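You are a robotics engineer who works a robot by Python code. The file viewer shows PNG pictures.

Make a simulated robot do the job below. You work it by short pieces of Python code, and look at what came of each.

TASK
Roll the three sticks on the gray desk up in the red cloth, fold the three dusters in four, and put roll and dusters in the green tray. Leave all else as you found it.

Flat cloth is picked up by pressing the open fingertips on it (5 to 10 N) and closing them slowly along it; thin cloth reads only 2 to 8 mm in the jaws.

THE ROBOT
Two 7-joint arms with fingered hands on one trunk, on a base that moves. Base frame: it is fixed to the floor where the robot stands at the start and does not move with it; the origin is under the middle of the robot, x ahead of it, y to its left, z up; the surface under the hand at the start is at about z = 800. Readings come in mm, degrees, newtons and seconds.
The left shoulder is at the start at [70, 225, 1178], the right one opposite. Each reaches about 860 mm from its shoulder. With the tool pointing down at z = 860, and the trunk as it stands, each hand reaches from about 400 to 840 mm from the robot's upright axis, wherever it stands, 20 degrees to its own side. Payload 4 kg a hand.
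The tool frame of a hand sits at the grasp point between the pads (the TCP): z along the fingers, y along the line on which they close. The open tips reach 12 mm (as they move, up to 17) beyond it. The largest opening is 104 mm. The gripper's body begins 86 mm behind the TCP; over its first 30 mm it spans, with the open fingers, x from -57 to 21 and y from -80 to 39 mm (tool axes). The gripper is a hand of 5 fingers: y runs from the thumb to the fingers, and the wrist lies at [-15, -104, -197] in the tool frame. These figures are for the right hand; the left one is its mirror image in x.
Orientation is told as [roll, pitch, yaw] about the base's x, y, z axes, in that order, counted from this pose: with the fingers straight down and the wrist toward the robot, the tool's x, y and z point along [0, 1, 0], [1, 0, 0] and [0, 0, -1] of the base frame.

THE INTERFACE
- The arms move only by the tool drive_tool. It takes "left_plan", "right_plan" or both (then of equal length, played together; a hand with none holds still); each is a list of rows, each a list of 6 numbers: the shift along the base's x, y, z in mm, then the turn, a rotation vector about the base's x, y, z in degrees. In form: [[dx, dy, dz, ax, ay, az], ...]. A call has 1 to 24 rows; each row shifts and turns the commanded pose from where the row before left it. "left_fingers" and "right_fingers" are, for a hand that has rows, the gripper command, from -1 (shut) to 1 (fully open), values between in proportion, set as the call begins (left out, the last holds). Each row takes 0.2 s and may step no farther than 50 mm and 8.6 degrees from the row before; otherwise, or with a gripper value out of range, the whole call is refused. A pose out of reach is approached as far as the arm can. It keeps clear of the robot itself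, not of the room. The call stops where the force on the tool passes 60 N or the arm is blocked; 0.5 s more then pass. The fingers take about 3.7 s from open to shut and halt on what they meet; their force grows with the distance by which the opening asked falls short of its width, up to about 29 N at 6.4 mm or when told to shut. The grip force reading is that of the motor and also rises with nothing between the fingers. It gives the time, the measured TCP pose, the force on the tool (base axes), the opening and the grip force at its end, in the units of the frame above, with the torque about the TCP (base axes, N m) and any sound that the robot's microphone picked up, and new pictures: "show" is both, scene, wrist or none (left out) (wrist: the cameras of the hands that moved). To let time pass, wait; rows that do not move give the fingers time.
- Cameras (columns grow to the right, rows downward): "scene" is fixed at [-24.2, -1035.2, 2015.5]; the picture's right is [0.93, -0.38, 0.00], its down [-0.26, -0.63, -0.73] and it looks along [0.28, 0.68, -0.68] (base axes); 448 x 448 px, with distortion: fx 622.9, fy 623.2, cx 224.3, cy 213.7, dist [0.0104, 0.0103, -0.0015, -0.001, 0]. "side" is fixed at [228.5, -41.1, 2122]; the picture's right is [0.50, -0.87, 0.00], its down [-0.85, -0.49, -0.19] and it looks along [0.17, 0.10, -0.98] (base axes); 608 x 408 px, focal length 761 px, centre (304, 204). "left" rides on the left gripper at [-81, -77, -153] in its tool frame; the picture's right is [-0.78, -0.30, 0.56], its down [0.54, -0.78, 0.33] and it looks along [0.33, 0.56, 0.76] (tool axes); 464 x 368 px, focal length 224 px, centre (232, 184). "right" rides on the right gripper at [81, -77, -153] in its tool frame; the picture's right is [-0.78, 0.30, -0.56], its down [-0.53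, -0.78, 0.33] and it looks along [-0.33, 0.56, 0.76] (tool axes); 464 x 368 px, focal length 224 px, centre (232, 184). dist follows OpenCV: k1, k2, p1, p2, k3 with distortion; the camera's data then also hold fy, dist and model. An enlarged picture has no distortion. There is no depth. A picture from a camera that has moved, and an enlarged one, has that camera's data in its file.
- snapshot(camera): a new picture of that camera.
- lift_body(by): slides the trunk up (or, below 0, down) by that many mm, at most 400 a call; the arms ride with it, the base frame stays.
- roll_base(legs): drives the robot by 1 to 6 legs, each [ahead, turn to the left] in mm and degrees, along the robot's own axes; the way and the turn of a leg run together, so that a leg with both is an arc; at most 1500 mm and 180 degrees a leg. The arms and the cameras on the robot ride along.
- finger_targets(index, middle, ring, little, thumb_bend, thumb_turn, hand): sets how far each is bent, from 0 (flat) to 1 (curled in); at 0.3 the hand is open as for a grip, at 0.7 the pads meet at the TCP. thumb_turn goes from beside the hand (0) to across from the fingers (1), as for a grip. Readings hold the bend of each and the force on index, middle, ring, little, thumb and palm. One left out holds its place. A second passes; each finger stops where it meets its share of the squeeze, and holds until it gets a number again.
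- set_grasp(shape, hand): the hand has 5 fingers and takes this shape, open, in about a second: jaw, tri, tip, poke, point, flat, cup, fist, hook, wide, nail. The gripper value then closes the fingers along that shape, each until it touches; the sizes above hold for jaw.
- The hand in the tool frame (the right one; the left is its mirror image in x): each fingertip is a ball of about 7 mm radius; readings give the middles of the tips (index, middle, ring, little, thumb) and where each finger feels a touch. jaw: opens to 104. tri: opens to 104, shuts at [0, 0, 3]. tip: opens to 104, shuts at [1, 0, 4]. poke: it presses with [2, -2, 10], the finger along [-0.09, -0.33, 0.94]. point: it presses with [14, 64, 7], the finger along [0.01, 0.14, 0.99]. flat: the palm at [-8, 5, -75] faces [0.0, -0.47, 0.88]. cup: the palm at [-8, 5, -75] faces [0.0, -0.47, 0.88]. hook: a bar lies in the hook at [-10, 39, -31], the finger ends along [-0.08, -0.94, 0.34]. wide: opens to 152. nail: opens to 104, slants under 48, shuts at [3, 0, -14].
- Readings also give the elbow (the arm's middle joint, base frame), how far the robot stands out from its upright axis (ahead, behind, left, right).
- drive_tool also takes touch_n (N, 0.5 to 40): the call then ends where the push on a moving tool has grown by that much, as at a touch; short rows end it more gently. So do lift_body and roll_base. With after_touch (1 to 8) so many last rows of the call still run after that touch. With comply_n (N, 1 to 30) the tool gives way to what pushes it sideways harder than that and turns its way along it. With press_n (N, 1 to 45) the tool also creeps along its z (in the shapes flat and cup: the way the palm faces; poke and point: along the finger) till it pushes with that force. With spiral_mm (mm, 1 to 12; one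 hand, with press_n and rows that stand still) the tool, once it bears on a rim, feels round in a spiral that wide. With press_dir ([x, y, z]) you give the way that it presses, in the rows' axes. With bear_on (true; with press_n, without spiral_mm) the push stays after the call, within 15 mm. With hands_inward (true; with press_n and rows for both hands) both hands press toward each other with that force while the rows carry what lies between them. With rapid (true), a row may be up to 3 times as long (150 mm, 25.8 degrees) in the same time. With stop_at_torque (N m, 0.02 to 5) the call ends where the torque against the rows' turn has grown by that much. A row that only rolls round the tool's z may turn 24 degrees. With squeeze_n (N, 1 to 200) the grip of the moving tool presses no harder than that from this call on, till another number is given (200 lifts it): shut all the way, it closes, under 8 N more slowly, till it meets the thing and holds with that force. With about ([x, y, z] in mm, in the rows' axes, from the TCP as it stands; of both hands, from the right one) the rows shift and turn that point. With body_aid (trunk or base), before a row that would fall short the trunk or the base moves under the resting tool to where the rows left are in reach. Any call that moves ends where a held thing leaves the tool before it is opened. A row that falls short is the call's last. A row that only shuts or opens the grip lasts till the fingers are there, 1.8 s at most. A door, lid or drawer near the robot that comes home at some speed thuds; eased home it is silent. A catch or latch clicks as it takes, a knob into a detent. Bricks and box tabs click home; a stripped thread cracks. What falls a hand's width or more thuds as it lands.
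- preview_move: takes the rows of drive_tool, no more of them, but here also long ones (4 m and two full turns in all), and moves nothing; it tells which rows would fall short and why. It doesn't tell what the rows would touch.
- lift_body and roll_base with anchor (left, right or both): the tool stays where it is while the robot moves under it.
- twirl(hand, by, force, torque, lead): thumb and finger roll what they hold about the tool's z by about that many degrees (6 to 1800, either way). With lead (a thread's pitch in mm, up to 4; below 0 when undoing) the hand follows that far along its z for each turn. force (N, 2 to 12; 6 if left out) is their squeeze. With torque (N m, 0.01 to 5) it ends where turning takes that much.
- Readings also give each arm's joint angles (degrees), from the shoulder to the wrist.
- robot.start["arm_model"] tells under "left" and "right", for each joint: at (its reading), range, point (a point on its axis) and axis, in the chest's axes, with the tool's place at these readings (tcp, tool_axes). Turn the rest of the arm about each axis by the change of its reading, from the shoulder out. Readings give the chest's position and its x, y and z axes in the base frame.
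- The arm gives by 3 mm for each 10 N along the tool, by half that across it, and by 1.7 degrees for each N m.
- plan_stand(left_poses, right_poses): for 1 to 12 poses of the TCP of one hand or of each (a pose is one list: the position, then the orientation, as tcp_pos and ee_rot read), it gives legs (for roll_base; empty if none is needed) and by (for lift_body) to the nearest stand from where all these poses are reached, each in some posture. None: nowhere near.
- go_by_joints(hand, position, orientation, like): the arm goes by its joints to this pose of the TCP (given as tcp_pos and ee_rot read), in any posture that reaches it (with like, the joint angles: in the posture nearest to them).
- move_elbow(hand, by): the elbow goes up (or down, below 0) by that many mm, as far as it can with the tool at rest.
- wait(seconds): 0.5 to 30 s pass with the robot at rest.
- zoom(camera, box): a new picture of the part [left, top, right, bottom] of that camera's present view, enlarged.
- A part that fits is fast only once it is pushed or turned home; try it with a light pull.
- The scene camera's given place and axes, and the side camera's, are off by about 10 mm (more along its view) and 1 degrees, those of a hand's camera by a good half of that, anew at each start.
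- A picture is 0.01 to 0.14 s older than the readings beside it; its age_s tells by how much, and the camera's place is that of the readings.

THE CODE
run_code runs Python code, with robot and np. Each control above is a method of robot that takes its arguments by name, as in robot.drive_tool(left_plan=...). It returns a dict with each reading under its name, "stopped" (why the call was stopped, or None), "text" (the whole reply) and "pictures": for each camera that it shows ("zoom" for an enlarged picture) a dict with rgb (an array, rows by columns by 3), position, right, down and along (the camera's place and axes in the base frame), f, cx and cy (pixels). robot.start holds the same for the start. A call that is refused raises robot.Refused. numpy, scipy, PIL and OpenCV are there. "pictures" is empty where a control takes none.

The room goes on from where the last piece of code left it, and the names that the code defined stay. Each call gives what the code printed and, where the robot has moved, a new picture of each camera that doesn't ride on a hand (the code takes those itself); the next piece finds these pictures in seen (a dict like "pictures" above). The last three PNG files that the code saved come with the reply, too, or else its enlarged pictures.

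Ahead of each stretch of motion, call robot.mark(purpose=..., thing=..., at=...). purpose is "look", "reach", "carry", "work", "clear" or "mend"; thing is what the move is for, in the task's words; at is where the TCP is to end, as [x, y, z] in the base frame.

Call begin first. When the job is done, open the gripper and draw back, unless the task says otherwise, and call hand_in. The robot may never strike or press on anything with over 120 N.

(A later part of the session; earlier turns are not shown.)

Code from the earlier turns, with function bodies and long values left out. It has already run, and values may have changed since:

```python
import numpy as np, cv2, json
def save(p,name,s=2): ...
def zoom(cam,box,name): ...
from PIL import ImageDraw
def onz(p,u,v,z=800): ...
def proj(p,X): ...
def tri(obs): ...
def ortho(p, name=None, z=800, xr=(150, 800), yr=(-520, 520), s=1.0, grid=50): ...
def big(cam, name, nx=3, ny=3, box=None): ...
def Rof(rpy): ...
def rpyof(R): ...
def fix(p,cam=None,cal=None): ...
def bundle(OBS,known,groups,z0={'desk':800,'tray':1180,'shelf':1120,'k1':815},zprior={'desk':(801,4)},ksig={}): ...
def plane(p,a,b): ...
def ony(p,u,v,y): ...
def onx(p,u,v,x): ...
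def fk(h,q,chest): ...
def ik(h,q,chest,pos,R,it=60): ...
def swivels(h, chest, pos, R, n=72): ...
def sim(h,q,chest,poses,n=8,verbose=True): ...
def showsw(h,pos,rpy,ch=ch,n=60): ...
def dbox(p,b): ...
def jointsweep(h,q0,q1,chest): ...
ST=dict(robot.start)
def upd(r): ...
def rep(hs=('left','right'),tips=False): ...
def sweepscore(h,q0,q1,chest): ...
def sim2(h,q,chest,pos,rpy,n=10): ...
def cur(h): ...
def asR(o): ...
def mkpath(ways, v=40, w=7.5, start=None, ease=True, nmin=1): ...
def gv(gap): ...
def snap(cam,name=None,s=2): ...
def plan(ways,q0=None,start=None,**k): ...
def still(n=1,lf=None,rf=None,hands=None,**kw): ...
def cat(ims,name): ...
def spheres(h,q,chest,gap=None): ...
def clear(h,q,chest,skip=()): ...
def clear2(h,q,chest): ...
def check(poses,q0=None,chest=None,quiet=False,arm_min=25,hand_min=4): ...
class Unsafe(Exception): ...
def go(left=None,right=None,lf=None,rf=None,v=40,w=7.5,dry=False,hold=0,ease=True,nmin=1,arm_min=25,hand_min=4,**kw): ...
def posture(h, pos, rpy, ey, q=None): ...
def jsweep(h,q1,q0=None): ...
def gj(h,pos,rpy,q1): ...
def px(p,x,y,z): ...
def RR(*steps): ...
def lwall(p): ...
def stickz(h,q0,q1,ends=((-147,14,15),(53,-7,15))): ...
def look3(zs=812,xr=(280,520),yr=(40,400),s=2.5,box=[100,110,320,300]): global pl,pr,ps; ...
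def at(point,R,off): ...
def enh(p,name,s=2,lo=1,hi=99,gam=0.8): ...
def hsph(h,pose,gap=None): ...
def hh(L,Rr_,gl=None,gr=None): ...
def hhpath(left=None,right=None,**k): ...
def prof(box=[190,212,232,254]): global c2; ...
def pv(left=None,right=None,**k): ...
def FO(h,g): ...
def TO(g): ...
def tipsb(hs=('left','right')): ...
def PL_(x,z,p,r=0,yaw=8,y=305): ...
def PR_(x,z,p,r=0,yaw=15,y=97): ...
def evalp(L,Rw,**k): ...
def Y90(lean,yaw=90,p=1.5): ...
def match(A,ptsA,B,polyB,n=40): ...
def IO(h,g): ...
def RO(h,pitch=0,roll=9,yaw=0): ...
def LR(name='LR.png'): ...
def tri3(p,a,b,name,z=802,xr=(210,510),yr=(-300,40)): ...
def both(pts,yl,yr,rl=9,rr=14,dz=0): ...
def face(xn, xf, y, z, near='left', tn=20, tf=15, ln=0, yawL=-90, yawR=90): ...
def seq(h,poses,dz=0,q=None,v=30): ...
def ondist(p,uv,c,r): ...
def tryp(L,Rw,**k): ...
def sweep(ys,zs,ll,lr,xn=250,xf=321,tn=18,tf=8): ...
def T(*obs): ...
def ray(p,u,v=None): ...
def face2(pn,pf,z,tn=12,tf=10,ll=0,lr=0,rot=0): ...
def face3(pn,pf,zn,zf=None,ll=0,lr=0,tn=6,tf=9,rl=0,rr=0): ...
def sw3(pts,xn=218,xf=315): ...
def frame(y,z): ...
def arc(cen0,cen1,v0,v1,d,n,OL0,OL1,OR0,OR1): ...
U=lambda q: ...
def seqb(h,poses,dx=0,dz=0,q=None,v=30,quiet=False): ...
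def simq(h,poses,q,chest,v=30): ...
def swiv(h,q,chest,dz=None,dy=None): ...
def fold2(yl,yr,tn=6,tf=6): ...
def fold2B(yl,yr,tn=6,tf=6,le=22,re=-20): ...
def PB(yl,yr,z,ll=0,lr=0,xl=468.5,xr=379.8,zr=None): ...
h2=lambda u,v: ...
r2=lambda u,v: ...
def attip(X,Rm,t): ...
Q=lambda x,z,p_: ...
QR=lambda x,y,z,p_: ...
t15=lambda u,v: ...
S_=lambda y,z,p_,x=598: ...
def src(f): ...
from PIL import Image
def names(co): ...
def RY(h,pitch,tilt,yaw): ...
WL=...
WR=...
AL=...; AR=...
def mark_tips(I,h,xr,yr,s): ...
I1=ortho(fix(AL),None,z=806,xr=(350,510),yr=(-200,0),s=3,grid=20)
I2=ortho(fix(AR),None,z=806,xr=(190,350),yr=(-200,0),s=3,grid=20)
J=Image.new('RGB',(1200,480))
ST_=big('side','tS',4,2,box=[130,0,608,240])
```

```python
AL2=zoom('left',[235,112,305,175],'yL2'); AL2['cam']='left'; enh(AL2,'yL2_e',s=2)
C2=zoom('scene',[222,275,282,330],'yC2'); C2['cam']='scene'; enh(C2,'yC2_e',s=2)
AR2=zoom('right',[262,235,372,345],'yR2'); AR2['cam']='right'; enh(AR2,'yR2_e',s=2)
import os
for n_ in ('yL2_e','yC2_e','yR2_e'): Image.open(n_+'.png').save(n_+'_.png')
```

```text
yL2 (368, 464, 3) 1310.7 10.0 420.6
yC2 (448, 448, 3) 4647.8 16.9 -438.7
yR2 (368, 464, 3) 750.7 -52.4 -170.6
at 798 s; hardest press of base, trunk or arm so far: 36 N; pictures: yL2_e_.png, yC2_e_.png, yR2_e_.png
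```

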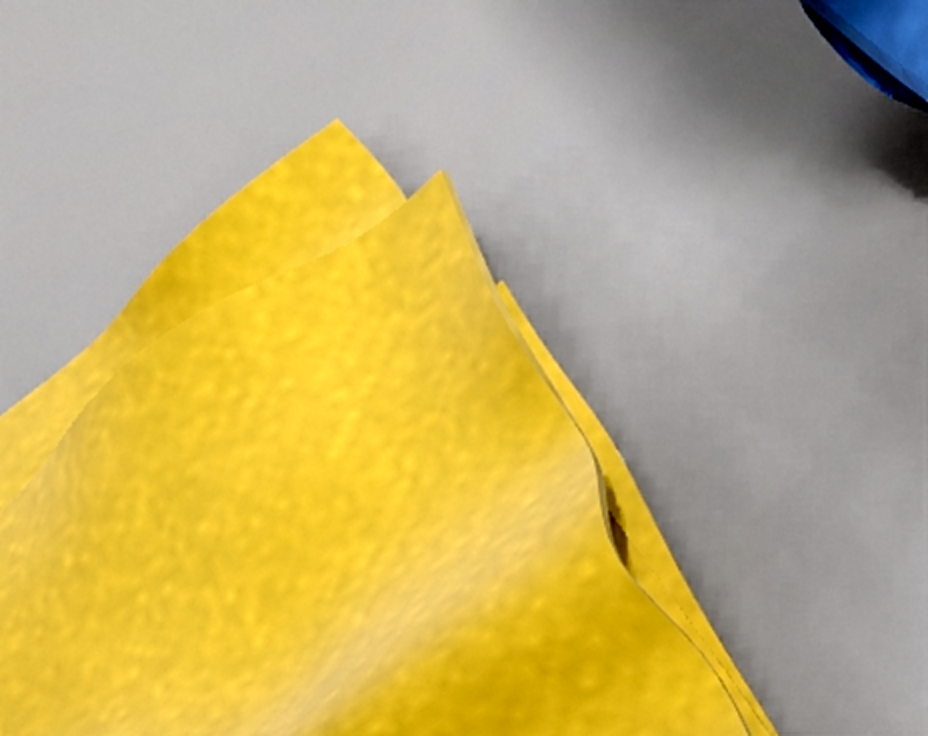

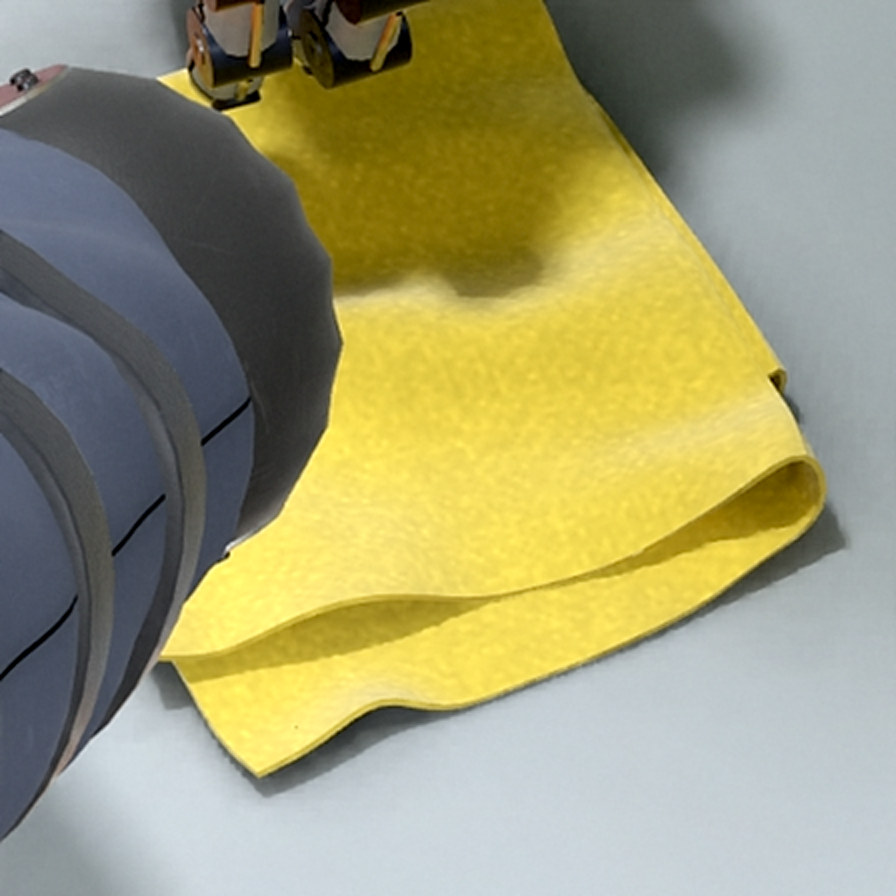

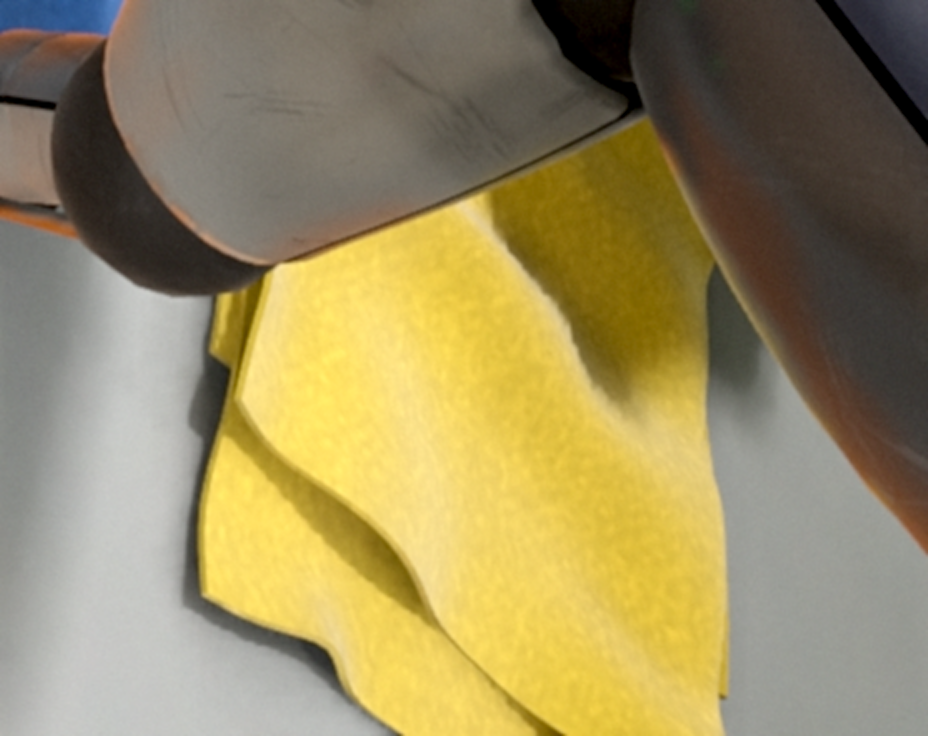

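```python
print('D',T((AL2,(337/2,120/2)),(AR2,(203/2,595/2))))
print('C',T((AL2,(442/2,171/2)),(AR2,(238/2,400/2))))
print('B',T((AL2,(502/2,281/2)),(AR2,(211/2,352/2))))
print('B on z', onz(fix(AL2),502/2,281/2,804), 'A?', onz(fix(AL2),621/2,452/2,802))
```

```text
D (array([ 374.9, -182.9,  804.7]), [0.3, 0.3])
C (array([ 366.7, -158.8,  811.9]), [0.2, 0.2])
B (array([ 367.7, -150.3,  802.9]), [0.4, 0.4])
B on z [ 367.8 -149.5  804. ] A? [ 365.9 -124.   802. ]
at 798 s; hardest press of base, trunk or arm so far: 36 N; pictures: none, as the robot has not moved
```

```python
robot.mark(purpose='reach',thing='blue duster',at=[274,-147,815])
pa,Ra=cur('right')
go(right=[([273.5,-146.5,819],Ra)],v=10,hand_min=-10)
r=upd(robot.drive_tool(right_plan=[[0,0,-2,0,0,0],[0,0,-2,0,0,0],[0]*6,[0]*6,[0]*6],press_n=7,press_dir=[0,0,-1]))
rep(('right',),tips=True); tipsb(('right',))
AR=zoom('right',[100,110,330,300],'bR'); AR['cam']='right'; enh(AR,'bR_e',s=2)
```

```text
t 800.1 stopped None chest [-36.8, -0.1, 1439.6]
right [274.6, -146.8, 814.0] [0.1, -4.9, 99.0] F [0.2, -0.3, 8.9] gap 28.1 grip 0.1 ff [0.0, 0.0, 0.1, 0.1, 6.7, 0.0] 
   q [23.9, 41.7, -76.5, 79.1, 100.8, -37.8, -93.9] elbow [142.0, -430.0, 1204.0] clear 183 ('hand14', 'stamp')
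   tips [[9.0, 20.8, 4.0], [-9.0, 20.6, 4.2], [-24.7, -7.1, -54.7], [-37.1, -7.8, -62.8], [-1.1, -21.8, 2.4]] bend [0.59, 0.59, 0.95, 0.96, 0.59, 1.0]
right [[262.4, -127.4, 811.8], [280.2, -124.8, 811.6], [300.9, -154.5, 867.9], [313.4, -153.9, 875.8], [279.0, -167.9, 809.7]]
bR (368, 464, 3) 434.6 264.9 143.3
at 800 s; hardest press of base, trunk or arm so far: 36 N; pictures: scene, side, bR.png, bR_e.png
```

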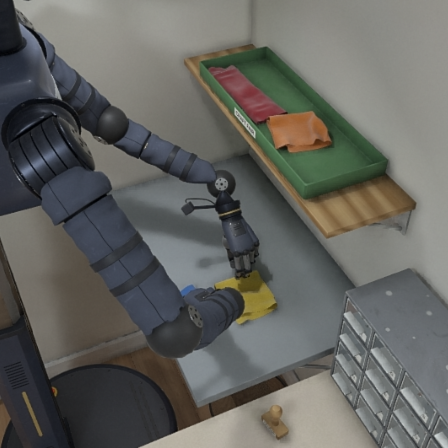

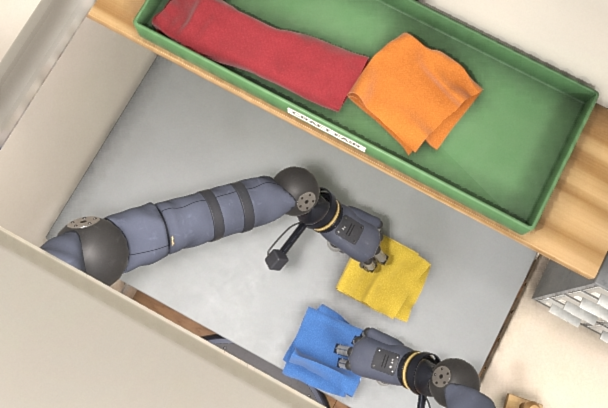

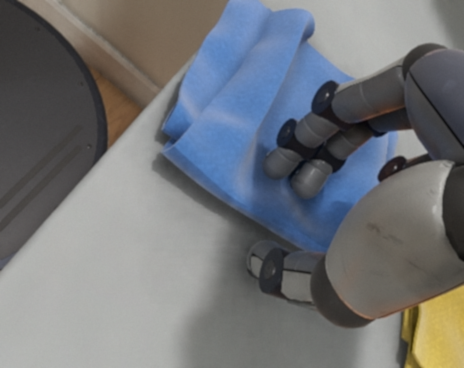

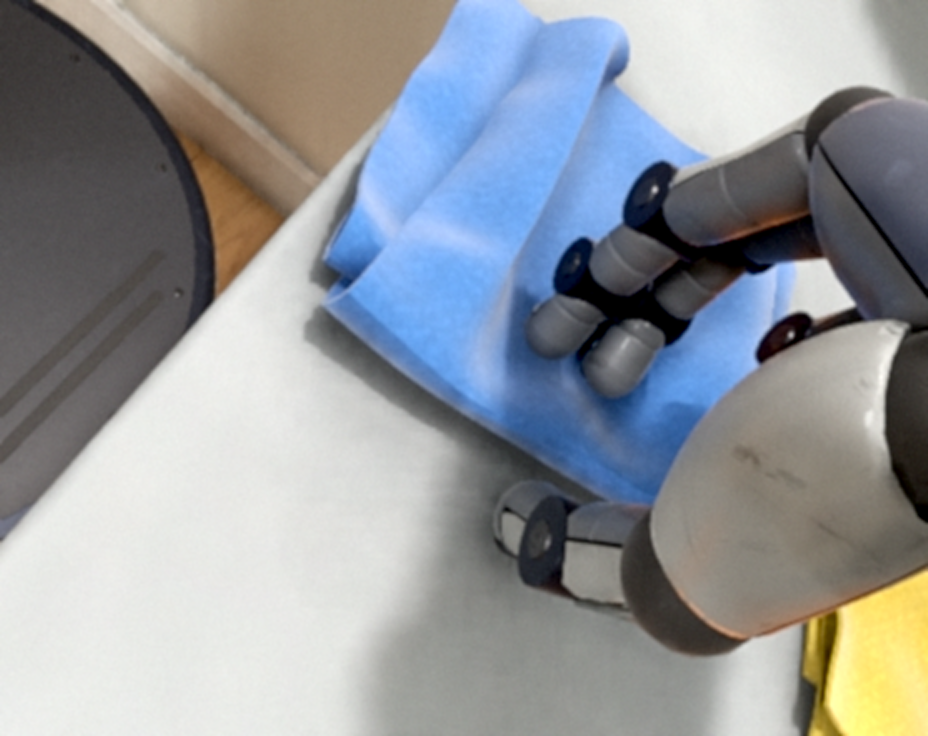

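```python
pa,Ra=cur('right'); dv=Ra[:,1].copy(); dv[2]=0; dv/=np.linalg.norm(dv)
rows=[[*(dv*2.6),0,0,0]]*6+[[0]*6]*3
r=upd(robot.drive_tool(right_plan=np.round(rows,3).tolist(),right_fingers=-1,squeeze_n=16,press_n=6.5,press_dir=[0,0,-1]))
rep(('right',),tips=True); tipsb(('right',))
AR=zoom('right',[100,110,330,300],'bR'); AR['cam']='right'; enh(AR,'bR_e',s=2)
```

```text
t 802.4 stopped None chest [-36.5, -0.1, 1439.5]
right [272.2, -130.6, 814.6] [0.1, -5.1, 99.0] F [0.2, -1.3, 5.1] gap 0.0 grip 15.7 ff [0.0, 0.0, 0.0, 0.0, 0.0, 0.0] 
   q [24.1, 40.4, -77.4, 79.9, 98.5, -36.7, -90.9] elbow [145.0, -424.0, 1200.0] clear 194 ('hand14', 'stamp')
   tips [[10.4, -1.2, 2.8], [-9.2, 0.5, 1.5], [-24.5, -8.5, -62.5], [-36.5, -8.3, -66.8], [-0.3, -1.5, 2.3]] bend [0.71, 0.72, 0.99, 1.0, 0.7, 1.0]
right [[262.1, -133.2, 811.7], [281.2, -128.5, 813.1], [298.7, -140.6, 876.1], [310.6, -138.9, 880.3], [272.7, -131.8, 812.2]]
bR (368, 464, 3) 434.6 264.9 143.3
at 802 s; hardest press of base, trunk or arm so far: 36 N; pictures: scene, side, bR.png, bR_e.png
```

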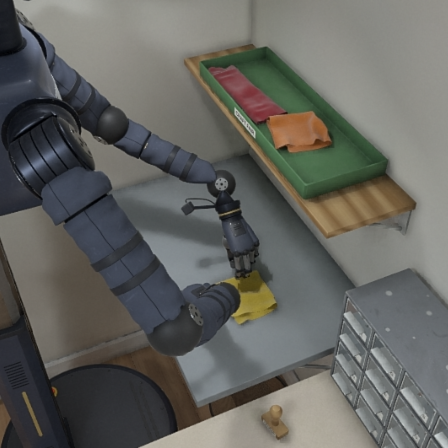

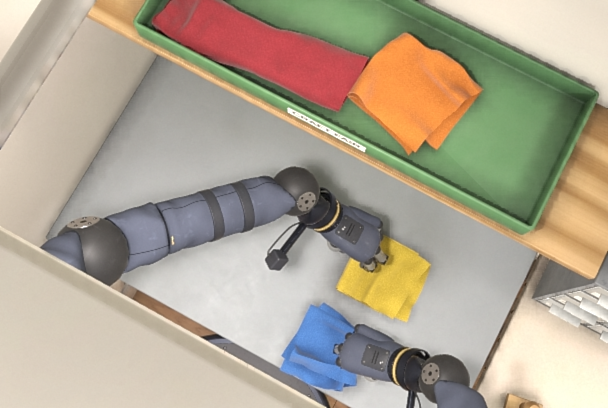

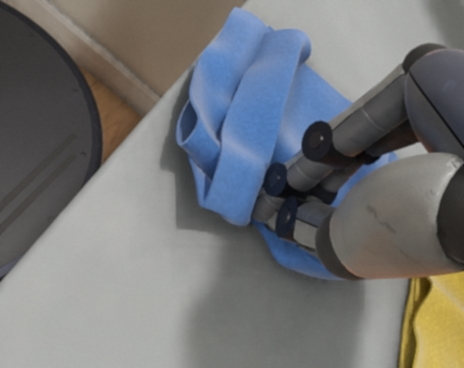

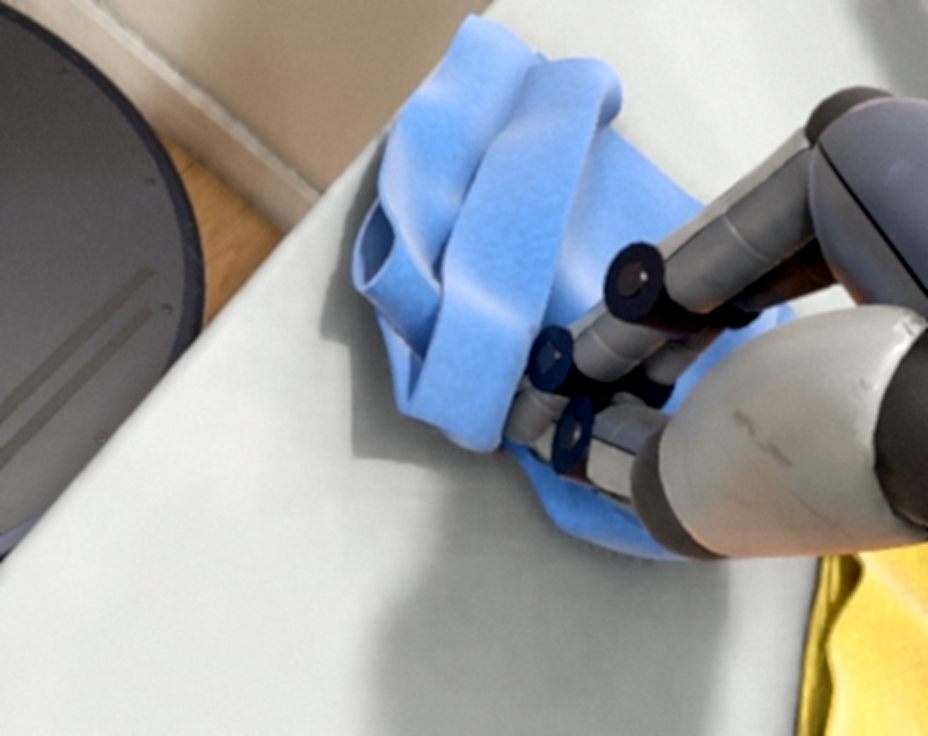

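```python
AR=zoom('right',[195,185,285,260],'bR'); AR['cam']='right'; enh(AR,'bR_e',s=2)
pl=robot.snapshot(camera='left')['pictures']['left']; pl['cam']='left'
uv=proj(fix(pl),np.array([272,-131,815.])); print(uv)
u,v=[int(a) for a in uv]
AL=zoom('left',[max(u-45,0),max(v-40,0),min(u+45,464),min(v+35,368)],'bL'); AL['cam']='left'; enh(AL,'bL_e',s=2)
SS=big('side','bS',2,2,box=[270,290,390,400])
for n_ in ('bR_e','bL_e','bS'): Image.open(n_+'.png').save(n_+'_.png')
```

```text
bR (368, 464, 3) 1101.0 192.7 -4.9
[363.2  80.3]
bL (368, 464, 3) 1101.0 -410.8 706.6
at 802 s; hardest press of base, trunk or arm so far: 36 N; pictures: bR_e_.png, bL_e_.png, bS_.png
```

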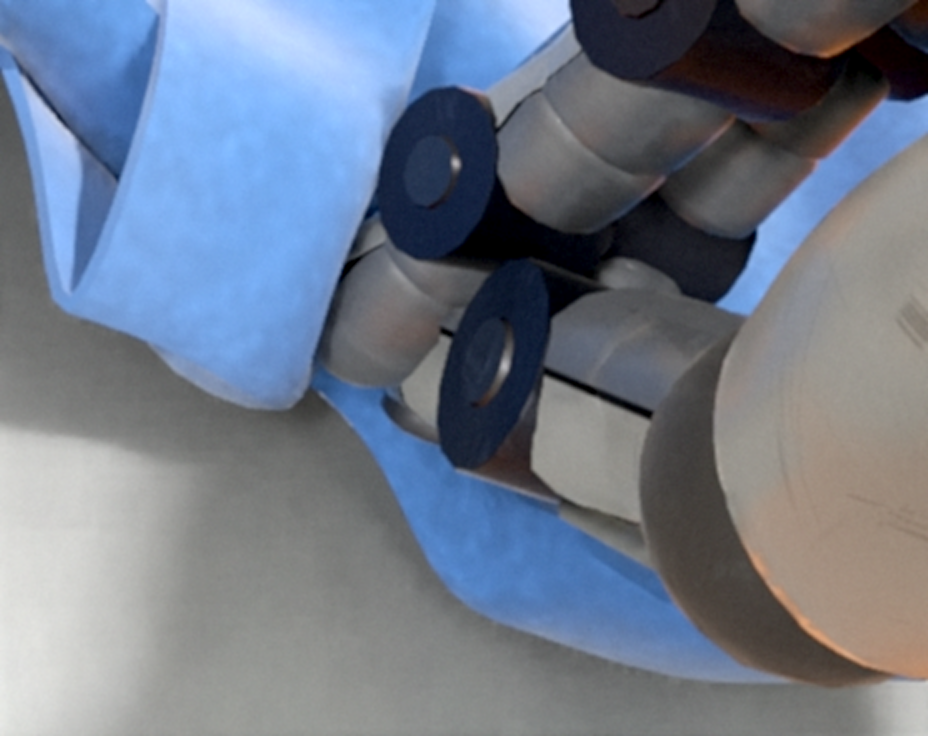

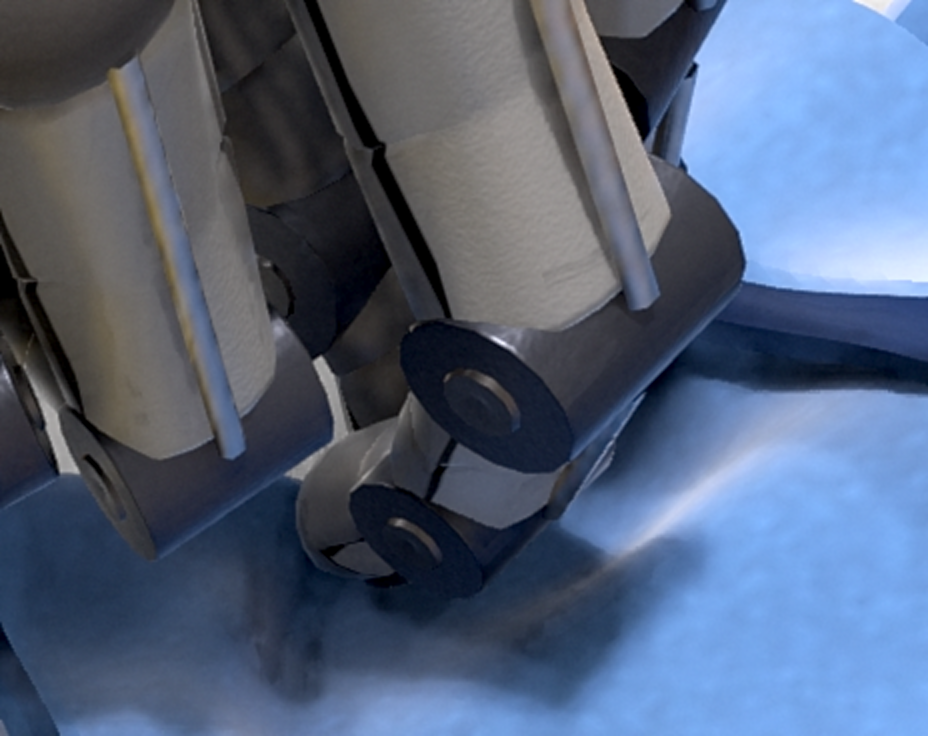

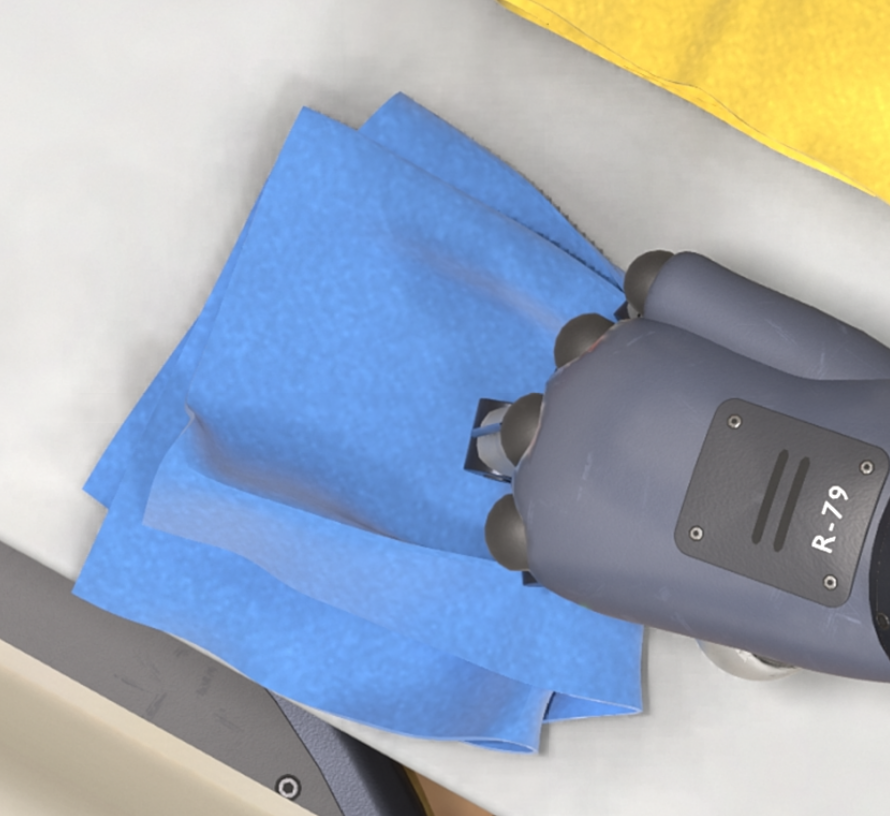

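```python
robot.mark(purpose='mend',thing='blue duster',at=[274,-140,840])
pa,Ra=cur('right')
go(right=[(pa+[0,0,14],Ra),([274,-140,842],RO('right',-1,0,99))],rf=gv(32),v=7,hand_min=-10)
rep(('right',),tips=True); tipsb(('right',))
AR=zoom('right',[100,110,330,300],'bR'); AR['cam']='right'; enh(AR,'bR_e',s=2)
I2=ortho(fix(AR),None,z=808,xr=(190,350),yr=(-200,0),s=4,grid=20); mark_tips(I2,'right',(190,350),(-200,0),4); I2.save('tips.png')
```

```text
t 804.0 stopped None chest [-36.3, -0.3, 1439.5]
right [273.0, -140.2, 840.4] [0.0, -1.0, 99.0] F [-0.2, 1.8, 0.5] gap 32.5 grip 0.0 ff [0.1, 0.1, 0.0, 0.0, 0.0, 0.0] 
   q [27.6, 44.4, -80.7, 88.5, 88.1, -36.2, -76.8] elbow [152.0, -442.0, 1220.0] clear 179 ('hand14', 'shelf')
   tips [[9.2, 22.6, 4.3], [-8.1, 22.7, 4.0], [-25.5, -6.7, -55.4], [-37.5, -8.3, -62.9], [0.3, -25.1, 2.1]] bend [0.58, 0.58, 0.95, 0.96, 0.57, 1.0]
right [[260.4, -119.2, 836.5], [277.4, -116.4, 836.8], [299.4, -143.8, 895.7], [311.5, -143.6, 903.1], [276.6, -165.0, 837.9]]
bR (368, 464, 3) 434.6 264.9 143.3
at 804 s; hardest press of base, trunk or arm so far: 36 N; pictures: scene, side, bR.png, bR_e.png, tips.png
```

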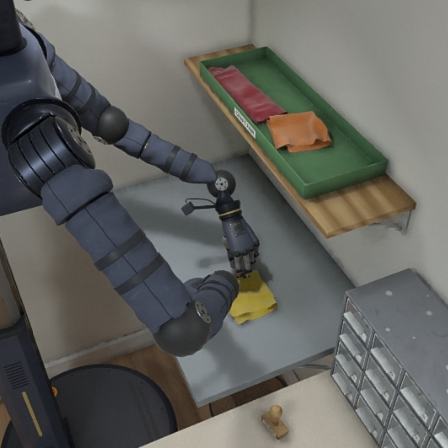

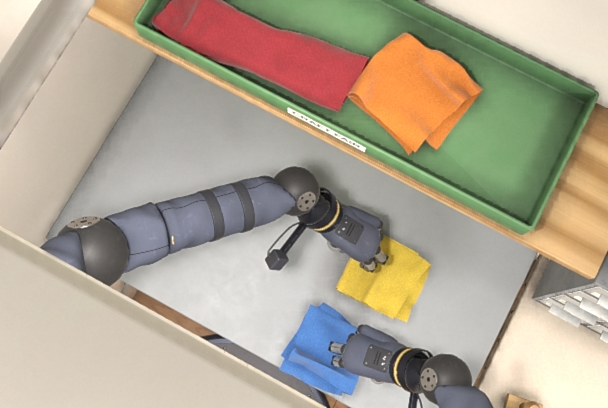

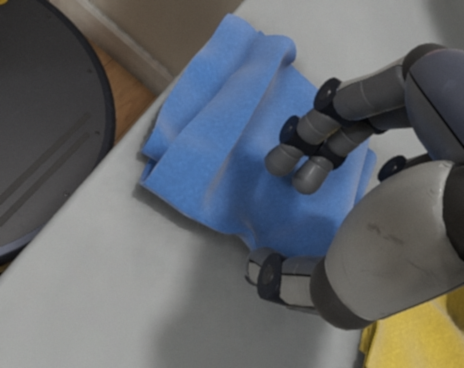

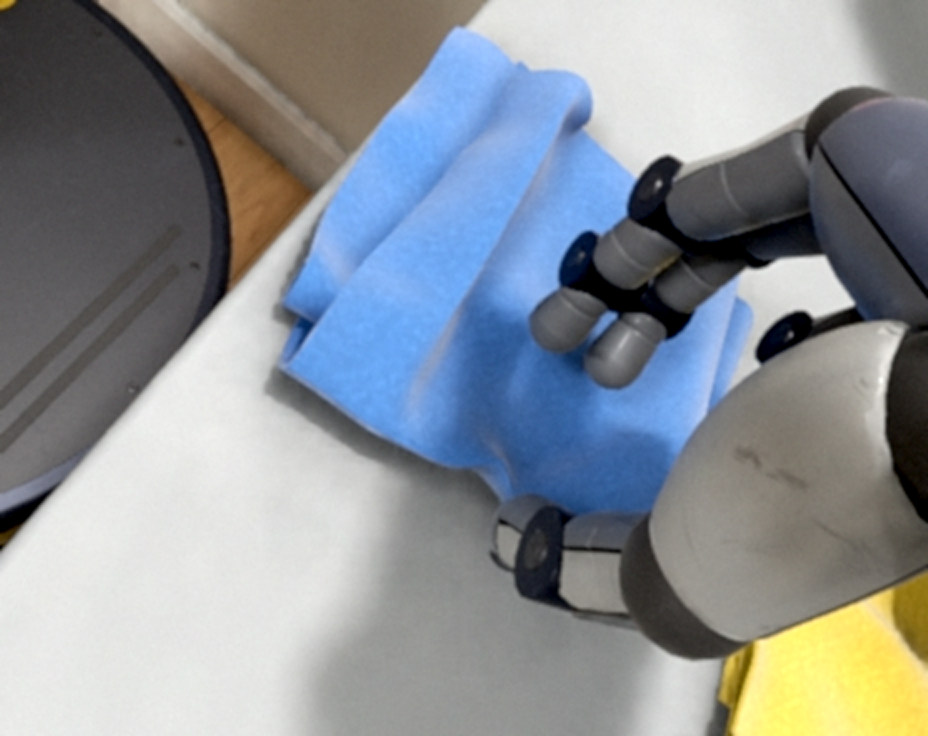

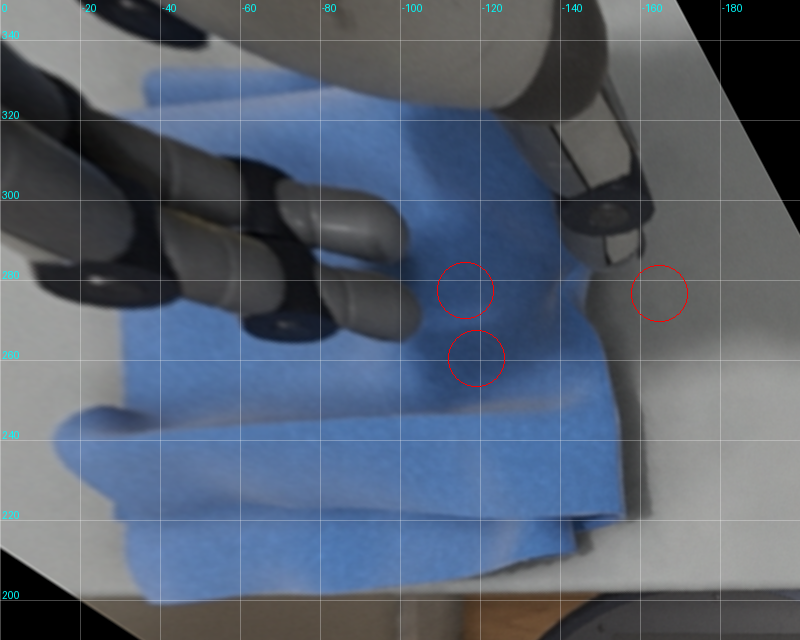

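```python
Rm=RO('right',-2,0,99)
go(right=[([275.5,-139.5,818],Rm)],v=10,hand_min=-10)
r=upd(robot.drive_tool(right_plan=[[0,0,-2,0,0,0],[0,0,-2,0,0,0],[0]*6,[0]*6,[0]*6],press_n=9,press_dir=[0,0,-1]))
rep(('right',),tips=True); tipsb(('right',))
AR=zoom('right',[100,110,330,300],'bR'); AR['cam']='right'; enh(AR,'bR_e',s=2)
```

```text
t 806.5 stopped None chest [-37.1, -0.2, 1439.6]
right [275.9, -139.0, 813.2] [0.1, -2.1, 99.0] F [0.1, -2.8, 10.5] gap 32.7 grip 0.2 ff [0.0, 0.1, 0.0, 0.0, 3.0, 0.1] 
   q [25.4, 40.7, -78.6, 80.7, 93.7, -36.5, -85.8] elbow [149.0, -426.0, 1204.0] clear 193 ('fore0.8', 'shelf')
   tips [[9.2, 22.6, 4.3], [-8.9, 22.2, 4.1], [-25.5, -6.7, -55.4], [-37.5, -8.3, -62.9], [0.3, -25.1, 2.1]] bend [0.58, 0.59, 0.95, 0.96, 0.58, 1.0]
right [[263.2, -118.0, 809.7], [281.2, -115.5, 809.9], [302.5, -143.6, 868.3], [314.7, -143.6, 875.7], [279.5, -163.7, 810.2]]
bR (368, 464, 3) 434.6 264.9 143.3
at 807 s; hardest press of base, trunk or arm so far: 36 N; pictures: scene, side, bR.png, bR_e.png
```

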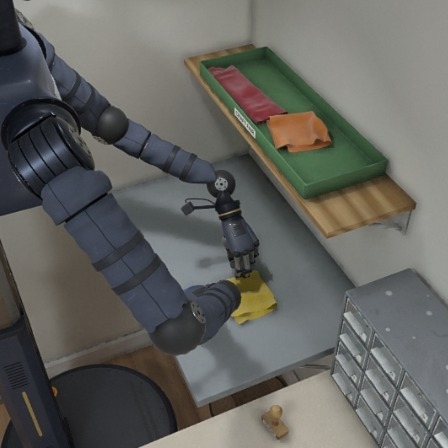

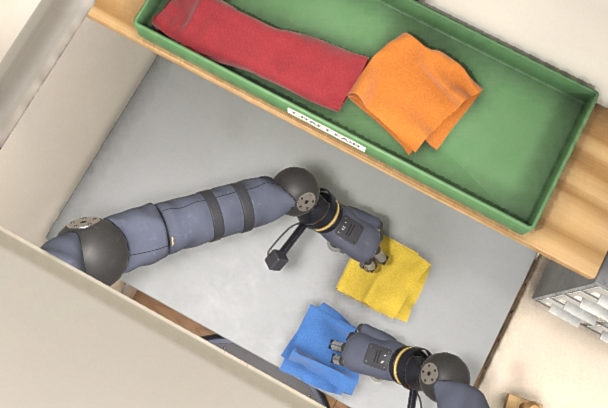

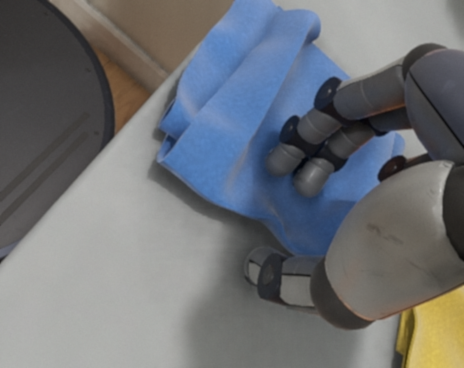

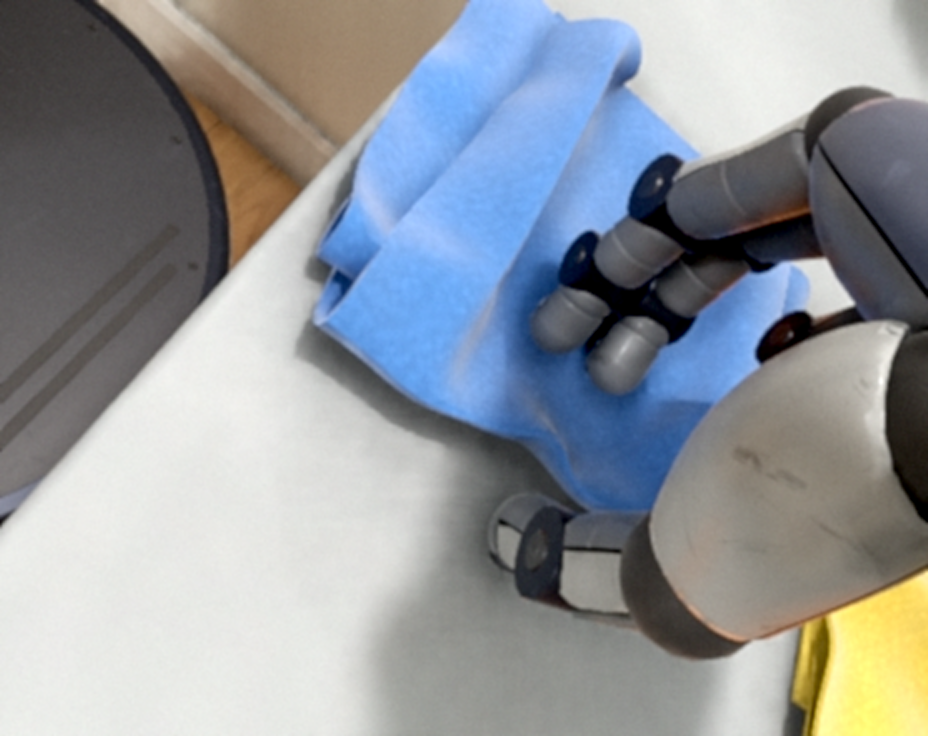

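```python
pa,Ra=cur('right'); dv=Ra[:,1].copy(); dv[2]=0; dv/=np.linalg.norm(dv)
rows=[[*(dv*2.6),0,0,0]]*7+[[0]*6]*3
r=upd(robot.drive_tool(right_plan=np.round(rows,3).tolist(),right_fingers=-1,squeeze_n=16,press_n=8,press_dir=[0,0,-1]))
rep(('right',),tips=True); tipsb(('right',))
AR=zoom('right',[140,130,320,280],'bR'); AR['cam']='right'; enh(AR,'bR_e',s=2)
AL=zoom('left',[310,35,430,130],'bL'); AL['cam']='left'; enh(AL,'bL_e',s=2)
Image.open('bR_e.png').save('bR_e_.png'); Image.open('bL_e.png').save('bL_e_.png')
```

```text
t 809.0 stopped None chest [-36.5, -0.2, 1439.5]
right [274.2, -121.8, 813.8] [0.0, -2.0, 98.9] F [0.6, -2.5, 7.5] gap 0.0 grip 16.6 ff [0.0, 0.1, 0.0, 0.1, 0.0, 0.0] 
   q [25.7, 39.3, -79.6, 81.5, 90.5, -35.5, -81.7] elbow [153.1, -419.0, 1200.0] clear 194 ('fore0.8', 'shelf')
   tips [[10.0, -0.4, 3.4], [-6.8, 0.2, 3.5], [-24.9, -7.2, -61.2], [-36.3, -7.9, -67.3], [-0.1, -7.0, 3.2]] bend [0.71, 0.72, 0.99, 1.0, 0.7, 1.0]
right [[264.4, -123.6, 810.4], [280.9, -120.4, 810.3], [300.2, -127.2, 874.7], [311.6, -126.3, 880.8], [275.4, -128.6, 810.4]]
bR (368, 464, 3) 550.5 236.9 132.5
bL (368, 464, 3) 867.6 -301.6 576.5
at 809 s; hardest press of base, trunk or arm so far: 36 N; pictures: scene, side, bL_e.png, bR_e_.png, bL_e_.png
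```

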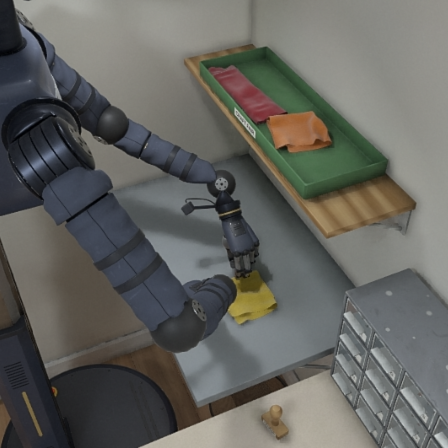

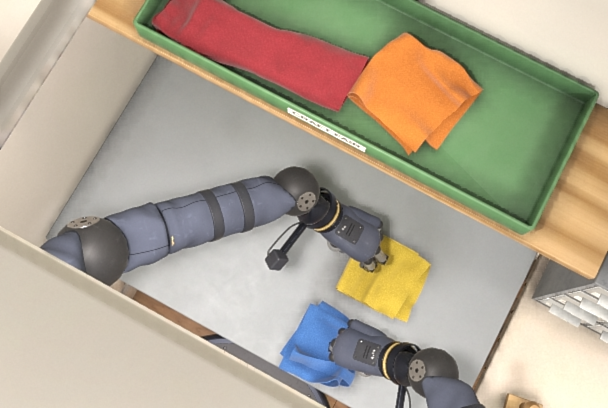

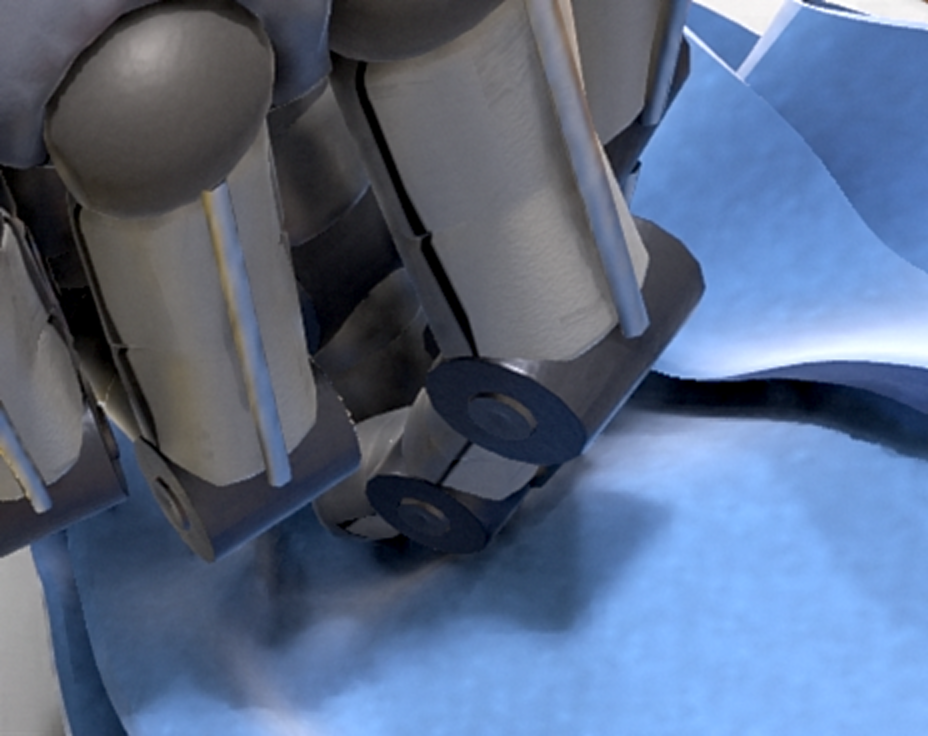

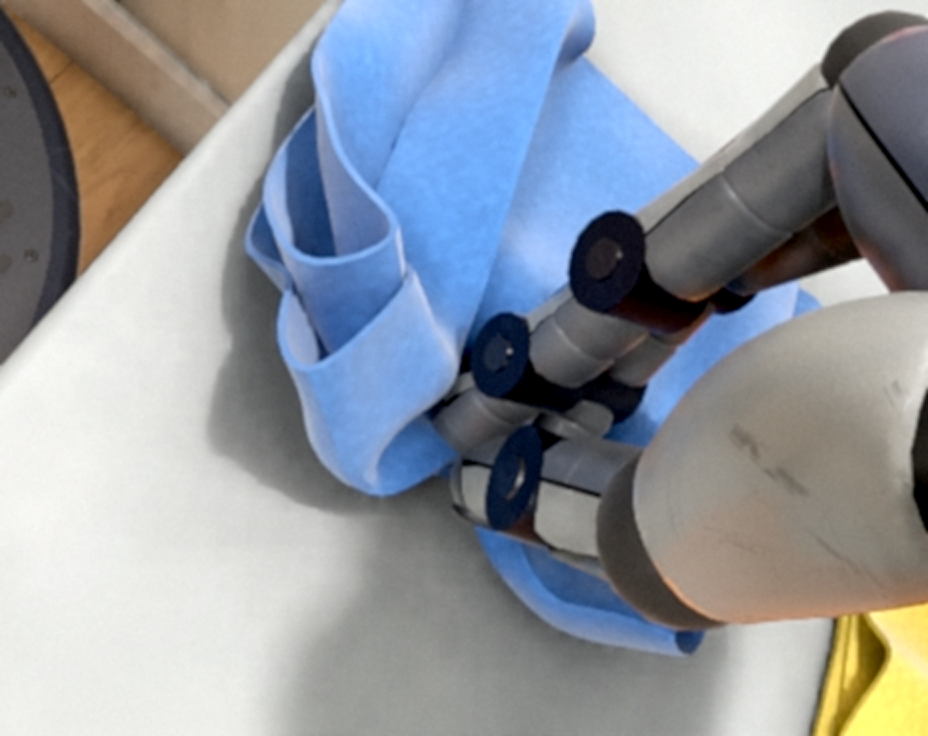

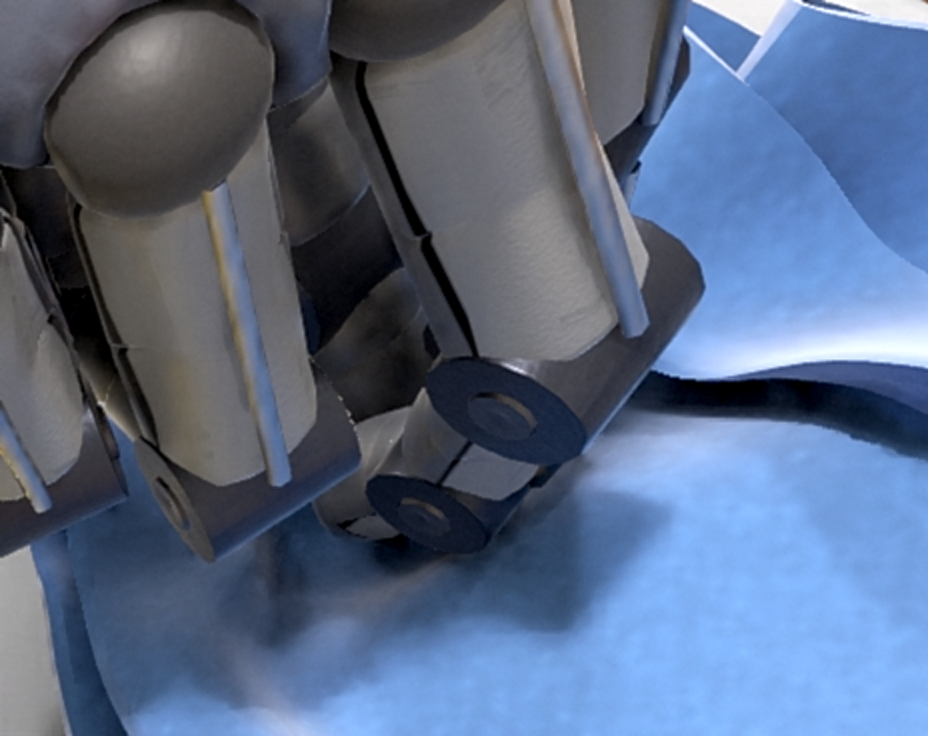

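```python
robot.mark(purpose='carry',thing='blue duster',at=[595,-80,1225])
pa,Ra=cur('right')
go(right=[(pa+[-0.5,3,22],Ra)],v=7,hand_min=-10)
rep(('right',),tips=True); tipsb(('right',))
AR=zoom('right',[140,130,320,280],'bR'); AR['cam']='right'; enh(AR,'bR_e',s=2)
AL=zoom('left',[310,20,440,130],'bL'); AL['cam']='left'; enh(AL,'bL_e',s=2)
Image.open('bR_e.png').save('bR_e_.png')
```

```text
t 810.3 stopped None chest [-36.4, -0.3, 1439.5]
right [273.0, -118.5, 833.6] [0.1, -2.0, 99.0] F [-0.1, -1.3, 0.3] gap 0.0 grip 15.9 ff [0.1, 0.0, 0.0, 0.1, 0.1, 0.0] 
   q [26.9, 41.2, -80.1, 86.4, 87.3, -36.1, -76.4] elbow [155.0, -428.1, 1208.0] clear 183 ('hand14', 'shelf')
   tips [[8.4, 0.4, 3.3], [-6.8, 0.2, 3.5], [-25.5, -3.9, -65.7], [-37.1, -5.3, -71.2], [0.1, -7.5, 3.6]] bend [0.71, 0.72, 1.0, 1.0, 0.7, 1.0]
right [[264.6, -119.3, 830.3], [279.7, -117.1, 830.1], [299.3, -120.6, 899.1], [311.0, -120.4, 904.5], [274.0, -125.8, 829.7]]
bR (368, 464, 3) 550.5 236.9 132.5
bL (368, 464, 3) 750.7 -246.4 548.7
at 810 s; hardest press of base, trunk or arm so far: 36 N; pictures: scene, side, bL.png, bL_e.png, bR_e_.png
```

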